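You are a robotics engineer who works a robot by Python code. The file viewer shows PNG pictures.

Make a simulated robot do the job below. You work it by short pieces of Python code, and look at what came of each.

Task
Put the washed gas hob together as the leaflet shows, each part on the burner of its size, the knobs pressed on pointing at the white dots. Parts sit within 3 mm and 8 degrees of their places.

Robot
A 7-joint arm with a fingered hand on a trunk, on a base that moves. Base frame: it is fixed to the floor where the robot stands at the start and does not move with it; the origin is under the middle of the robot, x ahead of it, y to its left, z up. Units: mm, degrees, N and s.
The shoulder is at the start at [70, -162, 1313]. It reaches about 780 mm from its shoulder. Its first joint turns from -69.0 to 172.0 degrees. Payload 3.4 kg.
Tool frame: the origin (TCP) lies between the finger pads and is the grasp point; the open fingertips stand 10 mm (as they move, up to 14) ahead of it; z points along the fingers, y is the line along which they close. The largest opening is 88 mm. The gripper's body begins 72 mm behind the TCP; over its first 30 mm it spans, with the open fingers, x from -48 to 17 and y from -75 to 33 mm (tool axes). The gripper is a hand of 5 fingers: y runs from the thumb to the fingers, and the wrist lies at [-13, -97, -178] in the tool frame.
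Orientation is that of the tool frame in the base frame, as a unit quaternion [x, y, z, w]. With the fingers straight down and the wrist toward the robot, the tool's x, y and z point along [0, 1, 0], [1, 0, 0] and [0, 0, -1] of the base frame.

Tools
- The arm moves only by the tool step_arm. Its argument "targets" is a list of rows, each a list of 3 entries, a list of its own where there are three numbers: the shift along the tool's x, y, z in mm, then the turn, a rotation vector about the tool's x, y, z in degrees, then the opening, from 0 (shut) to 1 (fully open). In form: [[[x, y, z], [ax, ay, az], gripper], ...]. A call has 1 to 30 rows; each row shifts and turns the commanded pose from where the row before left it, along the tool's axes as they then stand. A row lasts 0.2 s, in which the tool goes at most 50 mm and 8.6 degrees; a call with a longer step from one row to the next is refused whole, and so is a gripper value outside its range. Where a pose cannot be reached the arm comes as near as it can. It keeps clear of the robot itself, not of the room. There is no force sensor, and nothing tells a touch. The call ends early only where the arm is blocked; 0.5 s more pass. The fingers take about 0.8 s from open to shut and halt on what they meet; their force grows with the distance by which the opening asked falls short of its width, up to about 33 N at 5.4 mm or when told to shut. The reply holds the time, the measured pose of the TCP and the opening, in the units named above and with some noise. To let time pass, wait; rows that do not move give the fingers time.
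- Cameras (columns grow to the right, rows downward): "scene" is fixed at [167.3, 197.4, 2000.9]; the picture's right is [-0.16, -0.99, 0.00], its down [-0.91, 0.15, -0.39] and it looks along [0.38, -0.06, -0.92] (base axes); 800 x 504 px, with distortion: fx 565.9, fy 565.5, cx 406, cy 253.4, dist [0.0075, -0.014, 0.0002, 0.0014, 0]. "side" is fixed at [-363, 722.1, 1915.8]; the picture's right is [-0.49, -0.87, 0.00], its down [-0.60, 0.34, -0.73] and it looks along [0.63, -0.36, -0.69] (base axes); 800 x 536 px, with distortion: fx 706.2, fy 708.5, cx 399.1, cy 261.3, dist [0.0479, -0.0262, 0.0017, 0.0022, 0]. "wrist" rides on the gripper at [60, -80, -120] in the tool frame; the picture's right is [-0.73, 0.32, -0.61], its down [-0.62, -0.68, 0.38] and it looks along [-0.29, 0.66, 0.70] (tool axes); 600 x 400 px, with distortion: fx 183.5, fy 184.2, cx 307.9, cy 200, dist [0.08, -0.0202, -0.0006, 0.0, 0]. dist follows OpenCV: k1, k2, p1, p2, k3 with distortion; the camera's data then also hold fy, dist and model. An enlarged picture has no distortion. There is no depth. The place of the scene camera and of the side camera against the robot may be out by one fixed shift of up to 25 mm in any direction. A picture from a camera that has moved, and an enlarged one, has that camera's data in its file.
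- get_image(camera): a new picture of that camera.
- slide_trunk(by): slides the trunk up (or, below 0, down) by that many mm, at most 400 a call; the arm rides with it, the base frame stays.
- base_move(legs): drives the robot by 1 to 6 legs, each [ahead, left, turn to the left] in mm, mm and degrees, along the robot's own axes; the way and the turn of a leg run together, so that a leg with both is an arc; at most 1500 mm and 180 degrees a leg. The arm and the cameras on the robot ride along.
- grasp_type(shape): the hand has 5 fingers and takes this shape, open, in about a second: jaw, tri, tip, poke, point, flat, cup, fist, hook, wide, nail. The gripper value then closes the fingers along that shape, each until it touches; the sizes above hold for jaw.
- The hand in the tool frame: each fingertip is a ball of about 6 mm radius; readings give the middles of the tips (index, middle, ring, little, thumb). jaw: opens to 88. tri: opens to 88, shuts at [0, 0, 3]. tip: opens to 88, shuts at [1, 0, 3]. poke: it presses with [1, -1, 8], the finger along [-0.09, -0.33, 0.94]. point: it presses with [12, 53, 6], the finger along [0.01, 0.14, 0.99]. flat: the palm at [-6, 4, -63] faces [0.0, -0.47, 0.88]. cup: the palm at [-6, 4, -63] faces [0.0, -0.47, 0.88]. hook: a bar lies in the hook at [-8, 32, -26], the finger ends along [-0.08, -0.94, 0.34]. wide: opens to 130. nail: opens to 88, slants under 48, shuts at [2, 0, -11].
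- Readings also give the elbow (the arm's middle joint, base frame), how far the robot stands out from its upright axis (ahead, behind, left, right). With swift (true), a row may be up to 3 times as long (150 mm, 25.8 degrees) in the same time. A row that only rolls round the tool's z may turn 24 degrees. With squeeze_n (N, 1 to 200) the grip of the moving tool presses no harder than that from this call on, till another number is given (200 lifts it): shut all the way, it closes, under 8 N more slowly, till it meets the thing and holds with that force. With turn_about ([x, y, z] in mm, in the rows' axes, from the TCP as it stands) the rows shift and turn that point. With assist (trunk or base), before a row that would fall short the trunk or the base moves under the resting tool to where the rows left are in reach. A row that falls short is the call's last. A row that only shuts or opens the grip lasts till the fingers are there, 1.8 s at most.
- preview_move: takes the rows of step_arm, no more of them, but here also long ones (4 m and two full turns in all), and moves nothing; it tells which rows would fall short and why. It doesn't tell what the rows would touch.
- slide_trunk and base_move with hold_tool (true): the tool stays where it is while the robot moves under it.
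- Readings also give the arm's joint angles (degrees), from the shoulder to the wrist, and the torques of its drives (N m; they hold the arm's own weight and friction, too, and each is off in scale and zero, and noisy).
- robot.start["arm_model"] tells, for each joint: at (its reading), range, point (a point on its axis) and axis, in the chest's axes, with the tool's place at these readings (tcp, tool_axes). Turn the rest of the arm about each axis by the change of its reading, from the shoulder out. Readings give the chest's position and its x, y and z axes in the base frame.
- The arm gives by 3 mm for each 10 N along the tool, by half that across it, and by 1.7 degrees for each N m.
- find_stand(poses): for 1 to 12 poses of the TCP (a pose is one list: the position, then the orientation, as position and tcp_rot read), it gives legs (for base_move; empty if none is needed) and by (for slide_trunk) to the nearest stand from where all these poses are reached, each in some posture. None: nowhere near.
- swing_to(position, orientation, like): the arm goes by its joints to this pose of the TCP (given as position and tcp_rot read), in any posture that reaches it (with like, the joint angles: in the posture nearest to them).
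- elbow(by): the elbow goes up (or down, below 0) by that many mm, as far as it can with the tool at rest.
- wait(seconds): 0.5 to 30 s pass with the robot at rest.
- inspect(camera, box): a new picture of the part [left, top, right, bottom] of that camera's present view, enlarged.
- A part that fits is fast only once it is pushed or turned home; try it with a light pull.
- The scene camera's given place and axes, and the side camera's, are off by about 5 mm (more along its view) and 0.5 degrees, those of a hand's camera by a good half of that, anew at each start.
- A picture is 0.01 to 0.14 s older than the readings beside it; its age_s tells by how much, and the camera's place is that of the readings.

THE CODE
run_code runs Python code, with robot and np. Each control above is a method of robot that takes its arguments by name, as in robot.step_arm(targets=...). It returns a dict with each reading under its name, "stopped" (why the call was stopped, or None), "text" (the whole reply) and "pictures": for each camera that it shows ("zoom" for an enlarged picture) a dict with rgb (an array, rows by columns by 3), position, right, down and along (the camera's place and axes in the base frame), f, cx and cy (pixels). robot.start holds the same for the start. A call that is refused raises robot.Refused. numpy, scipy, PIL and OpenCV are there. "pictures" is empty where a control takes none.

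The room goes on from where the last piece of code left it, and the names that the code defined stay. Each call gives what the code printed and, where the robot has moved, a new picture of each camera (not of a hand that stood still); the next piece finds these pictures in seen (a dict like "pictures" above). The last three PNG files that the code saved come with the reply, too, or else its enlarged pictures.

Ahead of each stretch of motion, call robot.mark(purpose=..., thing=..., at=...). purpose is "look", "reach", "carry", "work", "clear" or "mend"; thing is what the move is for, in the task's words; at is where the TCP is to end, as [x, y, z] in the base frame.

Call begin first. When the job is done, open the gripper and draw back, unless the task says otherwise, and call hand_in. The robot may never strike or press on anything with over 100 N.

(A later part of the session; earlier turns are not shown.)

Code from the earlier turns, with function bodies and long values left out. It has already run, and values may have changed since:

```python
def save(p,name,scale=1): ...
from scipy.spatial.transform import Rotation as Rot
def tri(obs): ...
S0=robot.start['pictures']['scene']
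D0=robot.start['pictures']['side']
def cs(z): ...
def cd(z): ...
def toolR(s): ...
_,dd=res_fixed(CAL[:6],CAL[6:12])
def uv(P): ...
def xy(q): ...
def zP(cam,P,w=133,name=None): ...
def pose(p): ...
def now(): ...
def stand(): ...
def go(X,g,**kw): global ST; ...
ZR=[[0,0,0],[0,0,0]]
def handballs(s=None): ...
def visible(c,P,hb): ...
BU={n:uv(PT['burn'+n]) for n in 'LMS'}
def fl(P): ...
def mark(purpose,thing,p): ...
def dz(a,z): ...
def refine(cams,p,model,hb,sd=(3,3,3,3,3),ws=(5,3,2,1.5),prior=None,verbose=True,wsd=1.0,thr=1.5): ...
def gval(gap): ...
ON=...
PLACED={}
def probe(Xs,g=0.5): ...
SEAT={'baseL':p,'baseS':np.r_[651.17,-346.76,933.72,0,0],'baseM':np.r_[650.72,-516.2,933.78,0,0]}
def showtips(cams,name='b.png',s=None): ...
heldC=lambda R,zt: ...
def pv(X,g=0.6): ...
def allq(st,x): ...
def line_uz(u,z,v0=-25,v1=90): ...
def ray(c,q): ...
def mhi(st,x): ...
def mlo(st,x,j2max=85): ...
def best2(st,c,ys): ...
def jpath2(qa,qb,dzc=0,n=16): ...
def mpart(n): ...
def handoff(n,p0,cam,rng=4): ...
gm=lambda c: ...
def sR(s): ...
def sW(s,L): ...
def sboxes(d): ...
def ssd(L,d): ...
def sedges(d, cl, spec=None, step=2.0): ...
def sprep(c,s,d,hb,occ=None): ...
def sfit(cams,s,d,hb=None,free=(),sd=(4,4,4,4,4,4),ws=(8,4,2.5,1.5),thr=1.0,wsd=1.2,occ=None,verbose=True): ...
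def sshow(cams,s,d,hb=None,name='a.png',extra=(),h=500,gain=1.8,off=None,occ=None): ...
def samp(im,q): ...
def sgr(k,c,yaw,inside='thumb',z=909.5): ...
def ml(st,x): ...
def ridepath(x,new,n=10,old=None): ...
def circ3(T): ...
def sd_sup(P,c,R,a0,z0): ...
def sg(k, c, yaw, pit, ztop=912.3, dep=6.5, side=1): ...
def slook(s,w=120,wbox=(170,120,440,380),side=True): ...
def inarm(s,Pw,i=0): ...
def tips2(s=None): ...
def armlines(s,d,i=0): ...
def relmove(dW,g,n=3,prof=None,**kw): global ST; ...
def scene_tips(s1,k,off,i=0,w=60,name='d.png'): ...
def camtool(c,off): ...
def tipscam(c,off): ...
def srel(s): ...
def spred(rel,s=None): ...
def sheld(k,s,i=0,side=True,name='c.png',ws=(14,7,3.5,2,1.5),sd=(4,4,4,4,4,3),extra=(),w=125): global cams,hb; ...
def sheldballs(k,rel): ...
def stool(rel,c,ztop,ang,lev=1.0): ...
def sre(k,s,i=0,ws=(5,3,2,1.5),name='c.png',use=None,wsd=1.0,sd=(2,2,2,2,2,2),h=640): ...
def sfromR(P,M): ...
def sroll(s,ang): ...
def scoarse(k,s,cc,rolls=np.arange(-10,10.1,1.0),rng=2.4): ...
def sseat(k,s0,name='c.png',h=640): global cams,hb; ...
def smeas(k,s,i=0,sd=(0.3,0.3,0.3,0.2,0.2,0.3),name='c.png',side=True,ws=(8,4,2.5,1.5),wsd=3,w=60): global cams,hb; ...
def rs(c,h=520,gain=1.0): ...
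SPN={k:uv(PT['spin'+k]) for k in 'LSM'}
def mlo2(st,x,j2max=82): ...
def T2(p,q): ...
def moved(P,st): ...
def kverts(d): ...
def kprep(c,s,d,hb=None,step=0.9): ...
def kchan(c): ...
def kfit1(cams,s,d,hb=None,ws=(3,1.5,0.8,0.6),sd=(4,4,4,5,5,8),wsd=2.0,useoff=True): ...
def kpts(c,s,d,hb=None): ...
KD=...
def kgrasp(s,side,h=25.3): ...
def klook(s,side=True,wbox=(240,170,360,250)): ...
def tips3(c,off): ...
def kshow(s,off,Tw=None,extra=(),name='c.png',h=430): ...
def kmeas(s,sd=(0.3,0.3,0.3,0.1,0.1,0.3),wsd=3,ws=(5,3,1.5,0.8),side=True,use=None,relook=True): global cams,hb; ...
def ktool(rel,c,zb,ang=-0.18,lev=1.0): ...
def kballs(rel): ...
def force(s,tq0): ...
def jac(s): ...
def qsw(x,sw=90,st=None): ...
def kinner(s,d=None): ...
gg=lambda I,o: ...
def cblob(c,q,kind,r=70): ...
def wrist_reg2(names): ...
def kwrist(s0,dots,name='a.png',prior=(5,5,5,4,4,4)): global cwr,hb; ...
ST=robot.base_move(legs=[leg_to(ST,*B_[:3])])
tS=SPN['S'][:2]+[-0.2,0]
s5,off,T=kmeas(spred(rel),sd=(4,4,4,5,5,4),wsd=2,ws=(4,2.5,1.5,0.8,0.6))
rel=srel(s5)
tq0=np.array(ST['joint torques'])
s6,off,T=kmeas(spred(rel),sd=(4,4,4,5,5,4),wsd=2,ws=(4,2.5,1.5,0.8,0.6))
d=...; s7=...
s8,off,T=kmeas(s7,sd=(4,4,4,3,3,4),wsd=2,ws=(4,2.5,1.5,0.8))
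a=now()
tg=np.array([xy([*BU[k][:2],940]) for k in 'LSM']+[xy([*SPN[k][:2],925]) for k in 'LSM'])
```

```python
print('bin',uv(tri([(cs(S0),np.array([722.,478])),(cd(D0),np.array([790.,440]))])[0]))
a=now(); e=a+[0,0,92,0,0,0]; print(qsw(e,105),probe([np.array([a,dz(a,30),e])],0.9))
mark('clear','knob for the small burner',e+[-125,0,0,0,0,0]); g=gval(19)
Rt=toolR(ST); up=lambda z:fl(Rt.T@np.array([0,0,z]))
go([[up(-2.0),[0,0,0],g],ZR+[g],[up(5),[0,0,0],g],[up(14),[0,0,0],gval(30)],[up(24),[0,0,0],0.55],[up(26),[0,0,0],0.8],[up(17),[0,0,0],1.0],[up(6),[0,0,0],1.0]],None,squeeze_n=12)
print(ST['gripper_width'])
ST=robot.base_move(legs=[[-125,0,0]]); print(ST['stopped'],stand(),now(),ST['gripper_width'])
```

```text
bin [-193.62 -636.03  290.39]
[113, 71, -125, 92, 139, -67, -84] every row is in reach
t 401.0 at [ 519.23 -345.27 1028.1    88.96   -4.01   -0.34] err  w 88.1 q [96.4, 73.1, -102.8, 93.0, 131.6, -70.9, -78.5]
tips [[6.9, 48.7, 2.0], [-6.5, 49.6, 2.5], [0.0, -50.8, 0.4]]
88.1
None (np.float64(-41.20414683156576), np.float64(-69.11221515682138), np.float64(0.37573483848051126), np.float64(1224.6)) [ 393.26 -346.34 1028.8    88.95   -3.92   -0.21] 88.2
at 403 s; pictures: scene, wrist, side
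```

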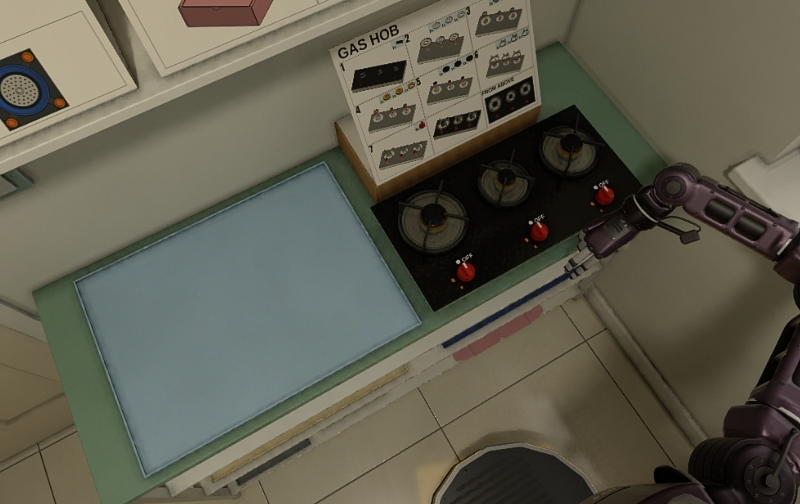

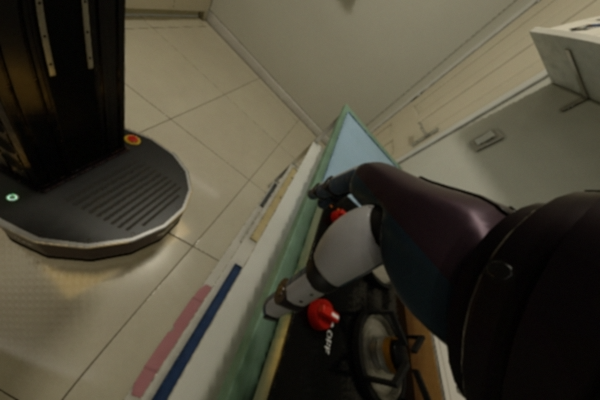

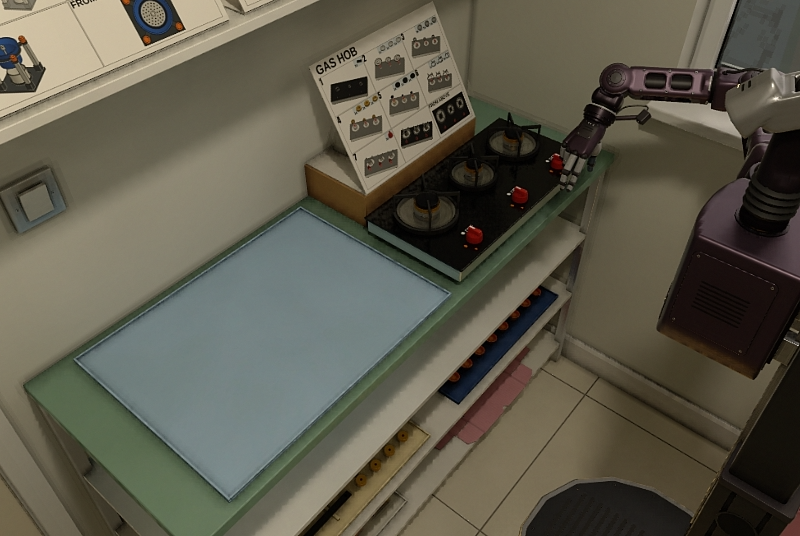

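```python
hb=handballs(); DOT={'L':'dL','S':'dM','M':'dR'}
for k in 'LSM':
    s0=SEAT['knob'+k]; cc=[zP('scene',xy(s0[:3]+[0,0,18]),66),zP('side',xy(s0[:3]+[0,0,18]),72)]
    r=kfit1(cc,s0,KD,hb,ws=(1.5,0.8,0.6),sd=(2,2,2,2,2,4)); dv=uv(dd[DOT[k]])[:2]-r[:2]
    print('knob',k,r,'off spindle',np.round(r[:2]-SPN[k][:2],2),'to dot',round(r[5]-np.degrees(np.arctan2(dv[1],dv[0])),1),kfit1.info)
for k in 'LSM': print(k,'before',SEAT['sup'+k]); sseat(k,np.array(SEAT['sup'+k]),name='x.png')
print({k:np.round(v,2) for k,v in SEAT.items()})
save(np.hstack([rs(zP('scene',xy([*BU[k][:2],935]),100),420,2.0) for k in 'LSM'])[:,:1998],'a.png')
save(np.hstack([rs(zP('side',xy([*BU[k][:2],935]),96),440,2.0) for k in 'LSM'])[:,:1998],'b.png')
save(np.hstack([rs(zP('scene',xy([*(SPN[k][:2]+[8,0]),915]),66),410,1.6) for k in 'LSM'])[:,:1998],'c.png')
```

```text
knob L [ 519.93 -166.13  909.06    0.07    0.1    -0.22] off spindle [-0.29  0.  ] to dot -0.3 [(202, 202, 0.04), (195, 195, 0.04)]
knob S [ 519.47 -346.27  908.98   -0.      0.14   -0.72] off spindle [-0.28  0.02] to dot -0.8 [(201, 201, 0.03), (206, 207, 0.03)]
knob M [ 519.05 -516.4   909.12   -0.04   -0.      0.35] off spindle [-0.06 -0.28] to dot 0.0 [(202, 204, 0.05), (108, 108, 0.03)]
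L before [ 652.52 -166.22  965.19   -0.09   -0.05   44.79]
sup [ 652.49 -166.2   965.26   -0.08   -0.03   44.78] wrist off [0. 0. 0.] {} [(466, 506, 0.33), (451, 505, 0.32)]
off burner centre [0.57 0.09]
S before [ 652.45 -346.92  965.54   -0.07   -0.11   42.51]
sup [ 652.46 -346.91  965.53   -0.07   -0.09   42.51] wrist off [0. 0. 0.] {} [(438, 472, 0.49), (381, 444, 0.32)]
off burner centre [ 1.   -0.51]
M before [ 650.12 -515.44  965.31   -0.11   -0.1   -44.65]
sup [ 649.98 -515.19  965.56   -0.08   -0.09  -44.67] wrist off [0. 0. 0.] {} [(445, 500, 0.3), (436, 485, 0.31)]
off burner centre [-0.94  1.14]
{'baseL': array([ 652.03, -165.61,  933.94,   -0.16,   -0.19]), 'baseS': array([ 651.17, -346.76,  933.72,    0.  ,    0.  ]), 'baseM': array([ 650.72, -516.2 ,  933.78,    0.  ,    0.  ]), 'crownL': array([ 651.12, -166.68,  943.75,   -0.18,   -0.24]), 'crownS': array([ 650.96, -346.4 ,  943.97,   -0.38,    0.08]), 'crownM': array([ 650.14, -515.38,  944.04,   -0.29,   -0.22]), 'capM': array([ 650.95, -515.61,  950.66,    0.76,    0.77]), 'capL': array([ 651.1 , -166.31,  951.38,    0.18,    0.3 ]), 'capS': array([ 651.45, -346.7 ,  951.14,    1.1 ,    1.95]), 'supL': array([ 652.52, -166.22,  965.19,   -0.09,   -0.05,   44.79]), 'supM': array([ 650.12, -515.44,  965.31,   -0.11,   -0.1 ,  -44.65]), 'supS': array([ 652.45, -346.92,  965.54,   -0.07,   -0.11,   42.51]), 'knobL': array([ 519.92, -166.13,  909.07,    0.05,    0.24,   -0.61]), 'knobM': array([ 518.97, -516.13,  909.46,    0.13,    0.52,    0.61]), 'knobS': array([ 519.45, -346.21,  909.15,   -0.15,   -0.26,   -1.13])}
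at 403 s; pictures: a.png, b.png, c.png
```

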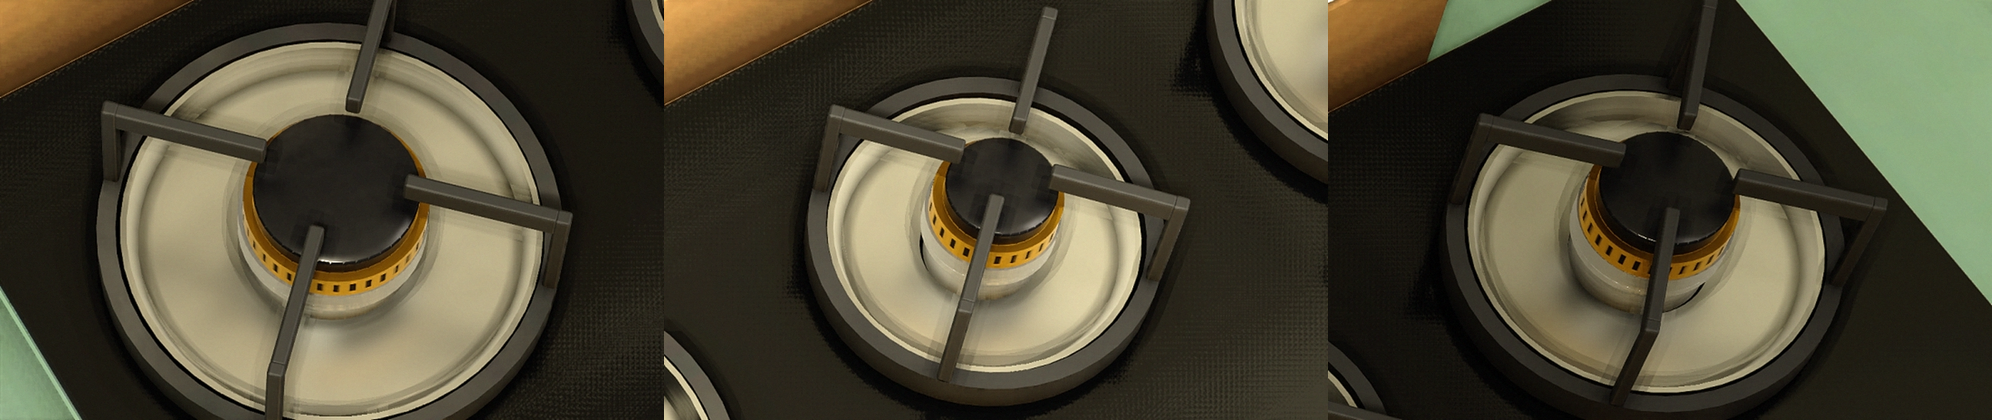

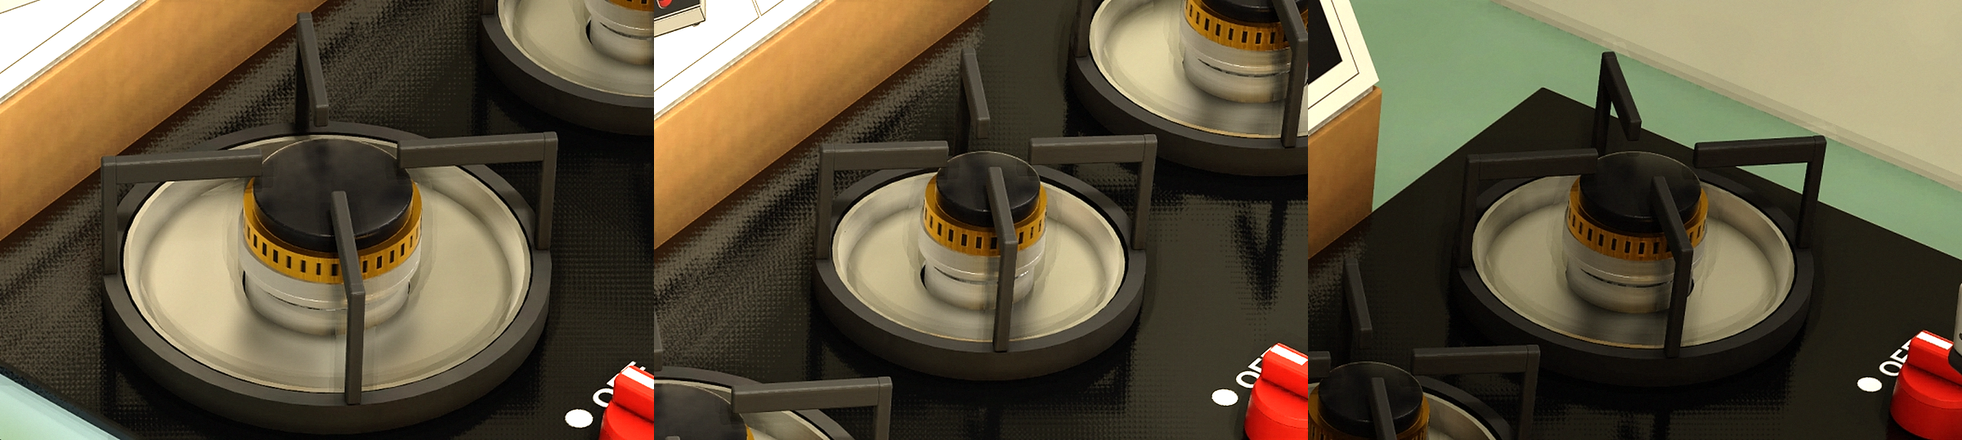

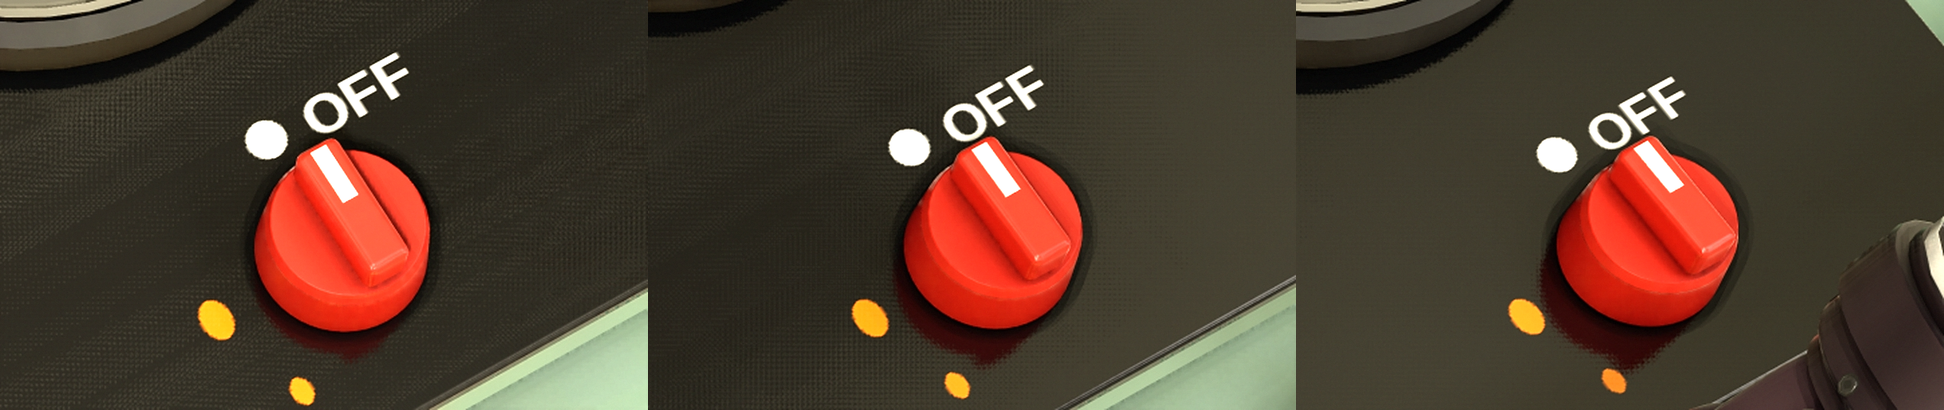

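```python
for k in 'LSM':
    cc=[zP('scene',xy([*BU[k][:2],940]),80),zP('side',xy([*BU[k][:2],940]),80)]
    for n_ in ('cap','crown'):
        try:
            r=refine(cc,np.array(SEAT[n_+k]),mpart(n_+k),hb,sd=(1.5,1.5,1.5,2,2),ws=(3,2,1.5),thr=0.8,verbose=False); print(n_+k,np.round(r,2),'off centre',np.round(r[:2]-np.array(BU[k][:2]),2),'moved',np.round(r[:3]-SEAT[n_+k][:3],2))
        except Exception as e: print(n_+k,e)
n1=robot.get_image(camera='scene')['pictures']['scene']['rgb']; n2=robot.get_image(camera='side')['pictures']['side']['rgb']
p0=robot.start['pictures']
save(np.vstack([np.hstack([p0['scene']['rgb'],n1]),np.hstack([p0['side']['rgb'],n2])]),'a.png')
z=robot.inspect(camera='scene',box=[320,0,600,176])['pictures']['zoom']; save(rs(z,1000,1.4),'b.png')
```

```text
capL [ 651.07 -166.4   950.89    0.91    0.55] off centre [-0.86 -0.11] moved [-0.04 -0.09 -0.49]
crownL [ 650.98 -166.53  943.87   -0.09   -0.21] off centre [-0.95 -0.24] moved [-0.14  0.15  0.12]
capS [ 651.11 -346.54  951.34    1.41    1.03] off centre [-0.35 -0.14] moved [-0.34  0.16  0.19]
crownS [ 651.53 -346.62  944.02   -0.08   -0.03] off centre [ 0.08 -0.22] moved [ 0.58 -0.22  0.05]
capM [ 650.26 -514.68  951.65    1.62    1.15] off centre [-0.66  1.65] moved [-0.69  0.93  0.99]
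crownM [ 650.46 -515.29  944.13   -0.2     0.27] off centre [-0.45  1.04] moved [0.32 0.09 0.09]
at 403 s; pictures: a.png, b.png
```

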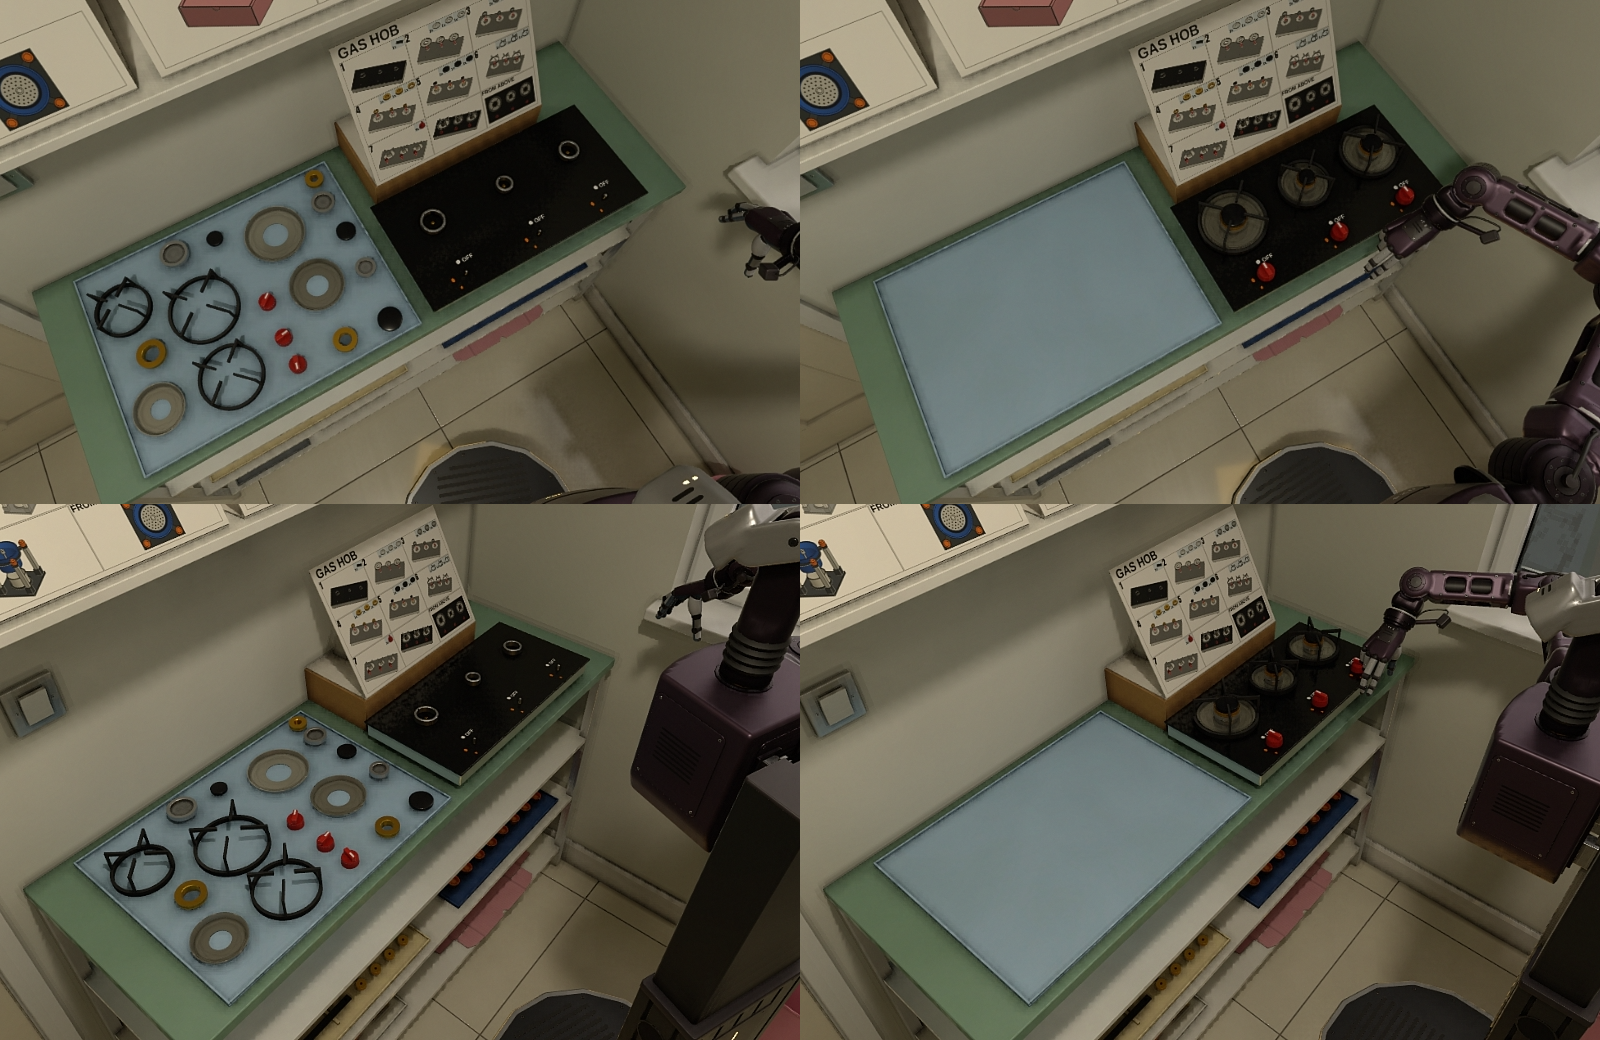

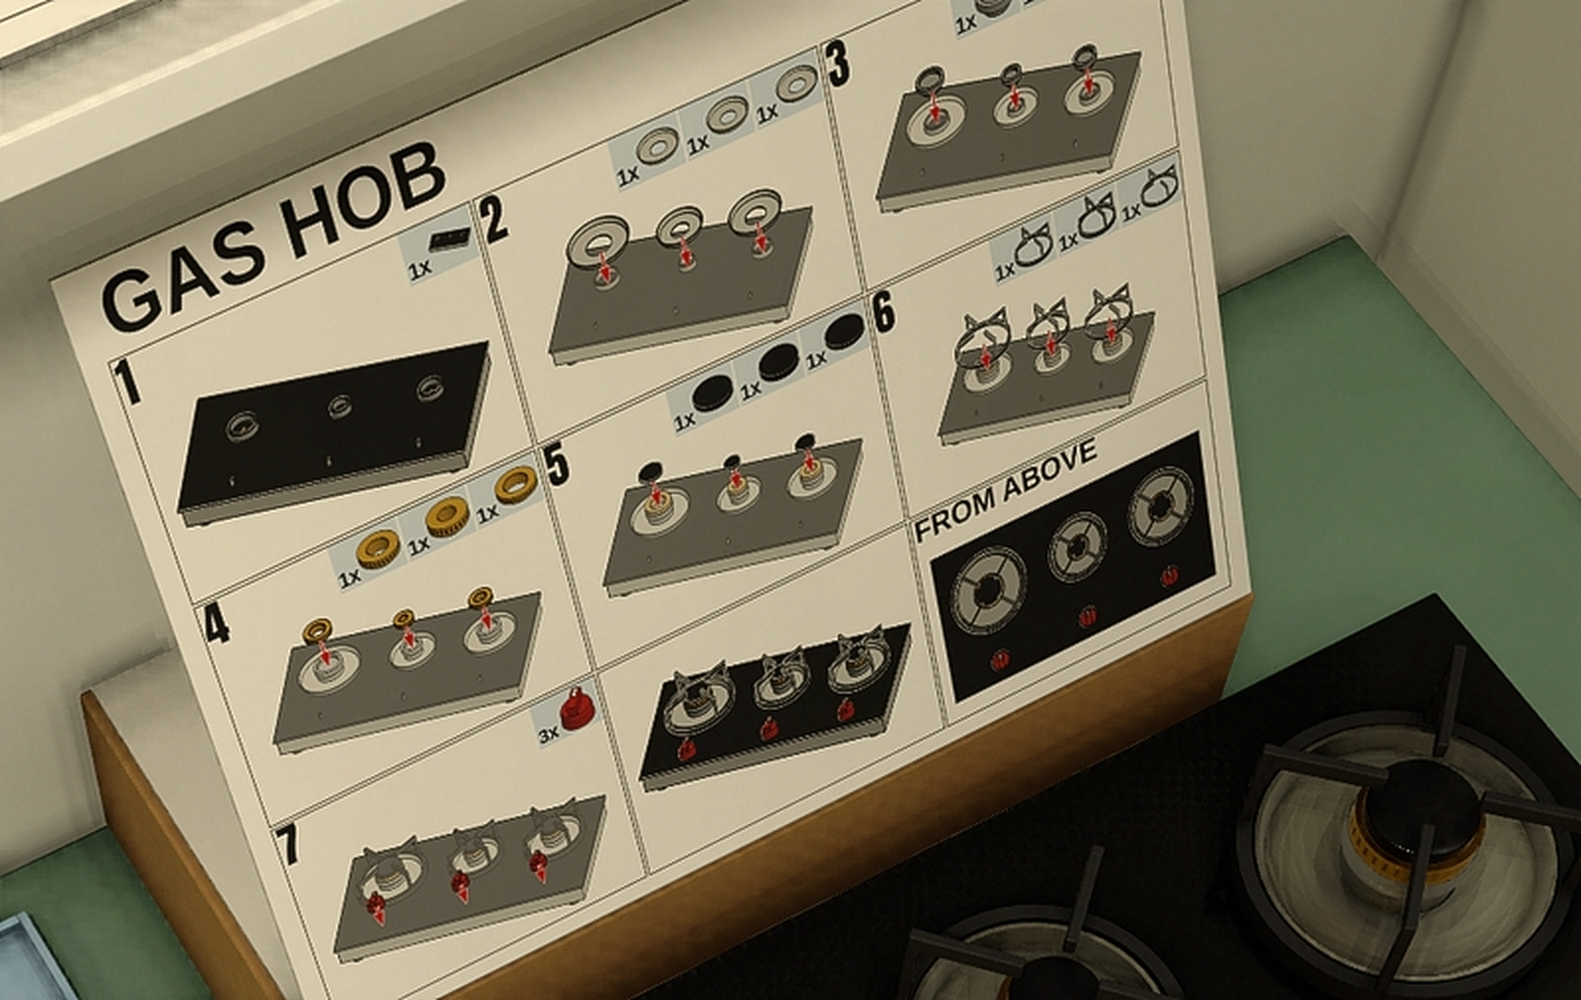

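Request:
hand_in()

```text
Handed in.
```

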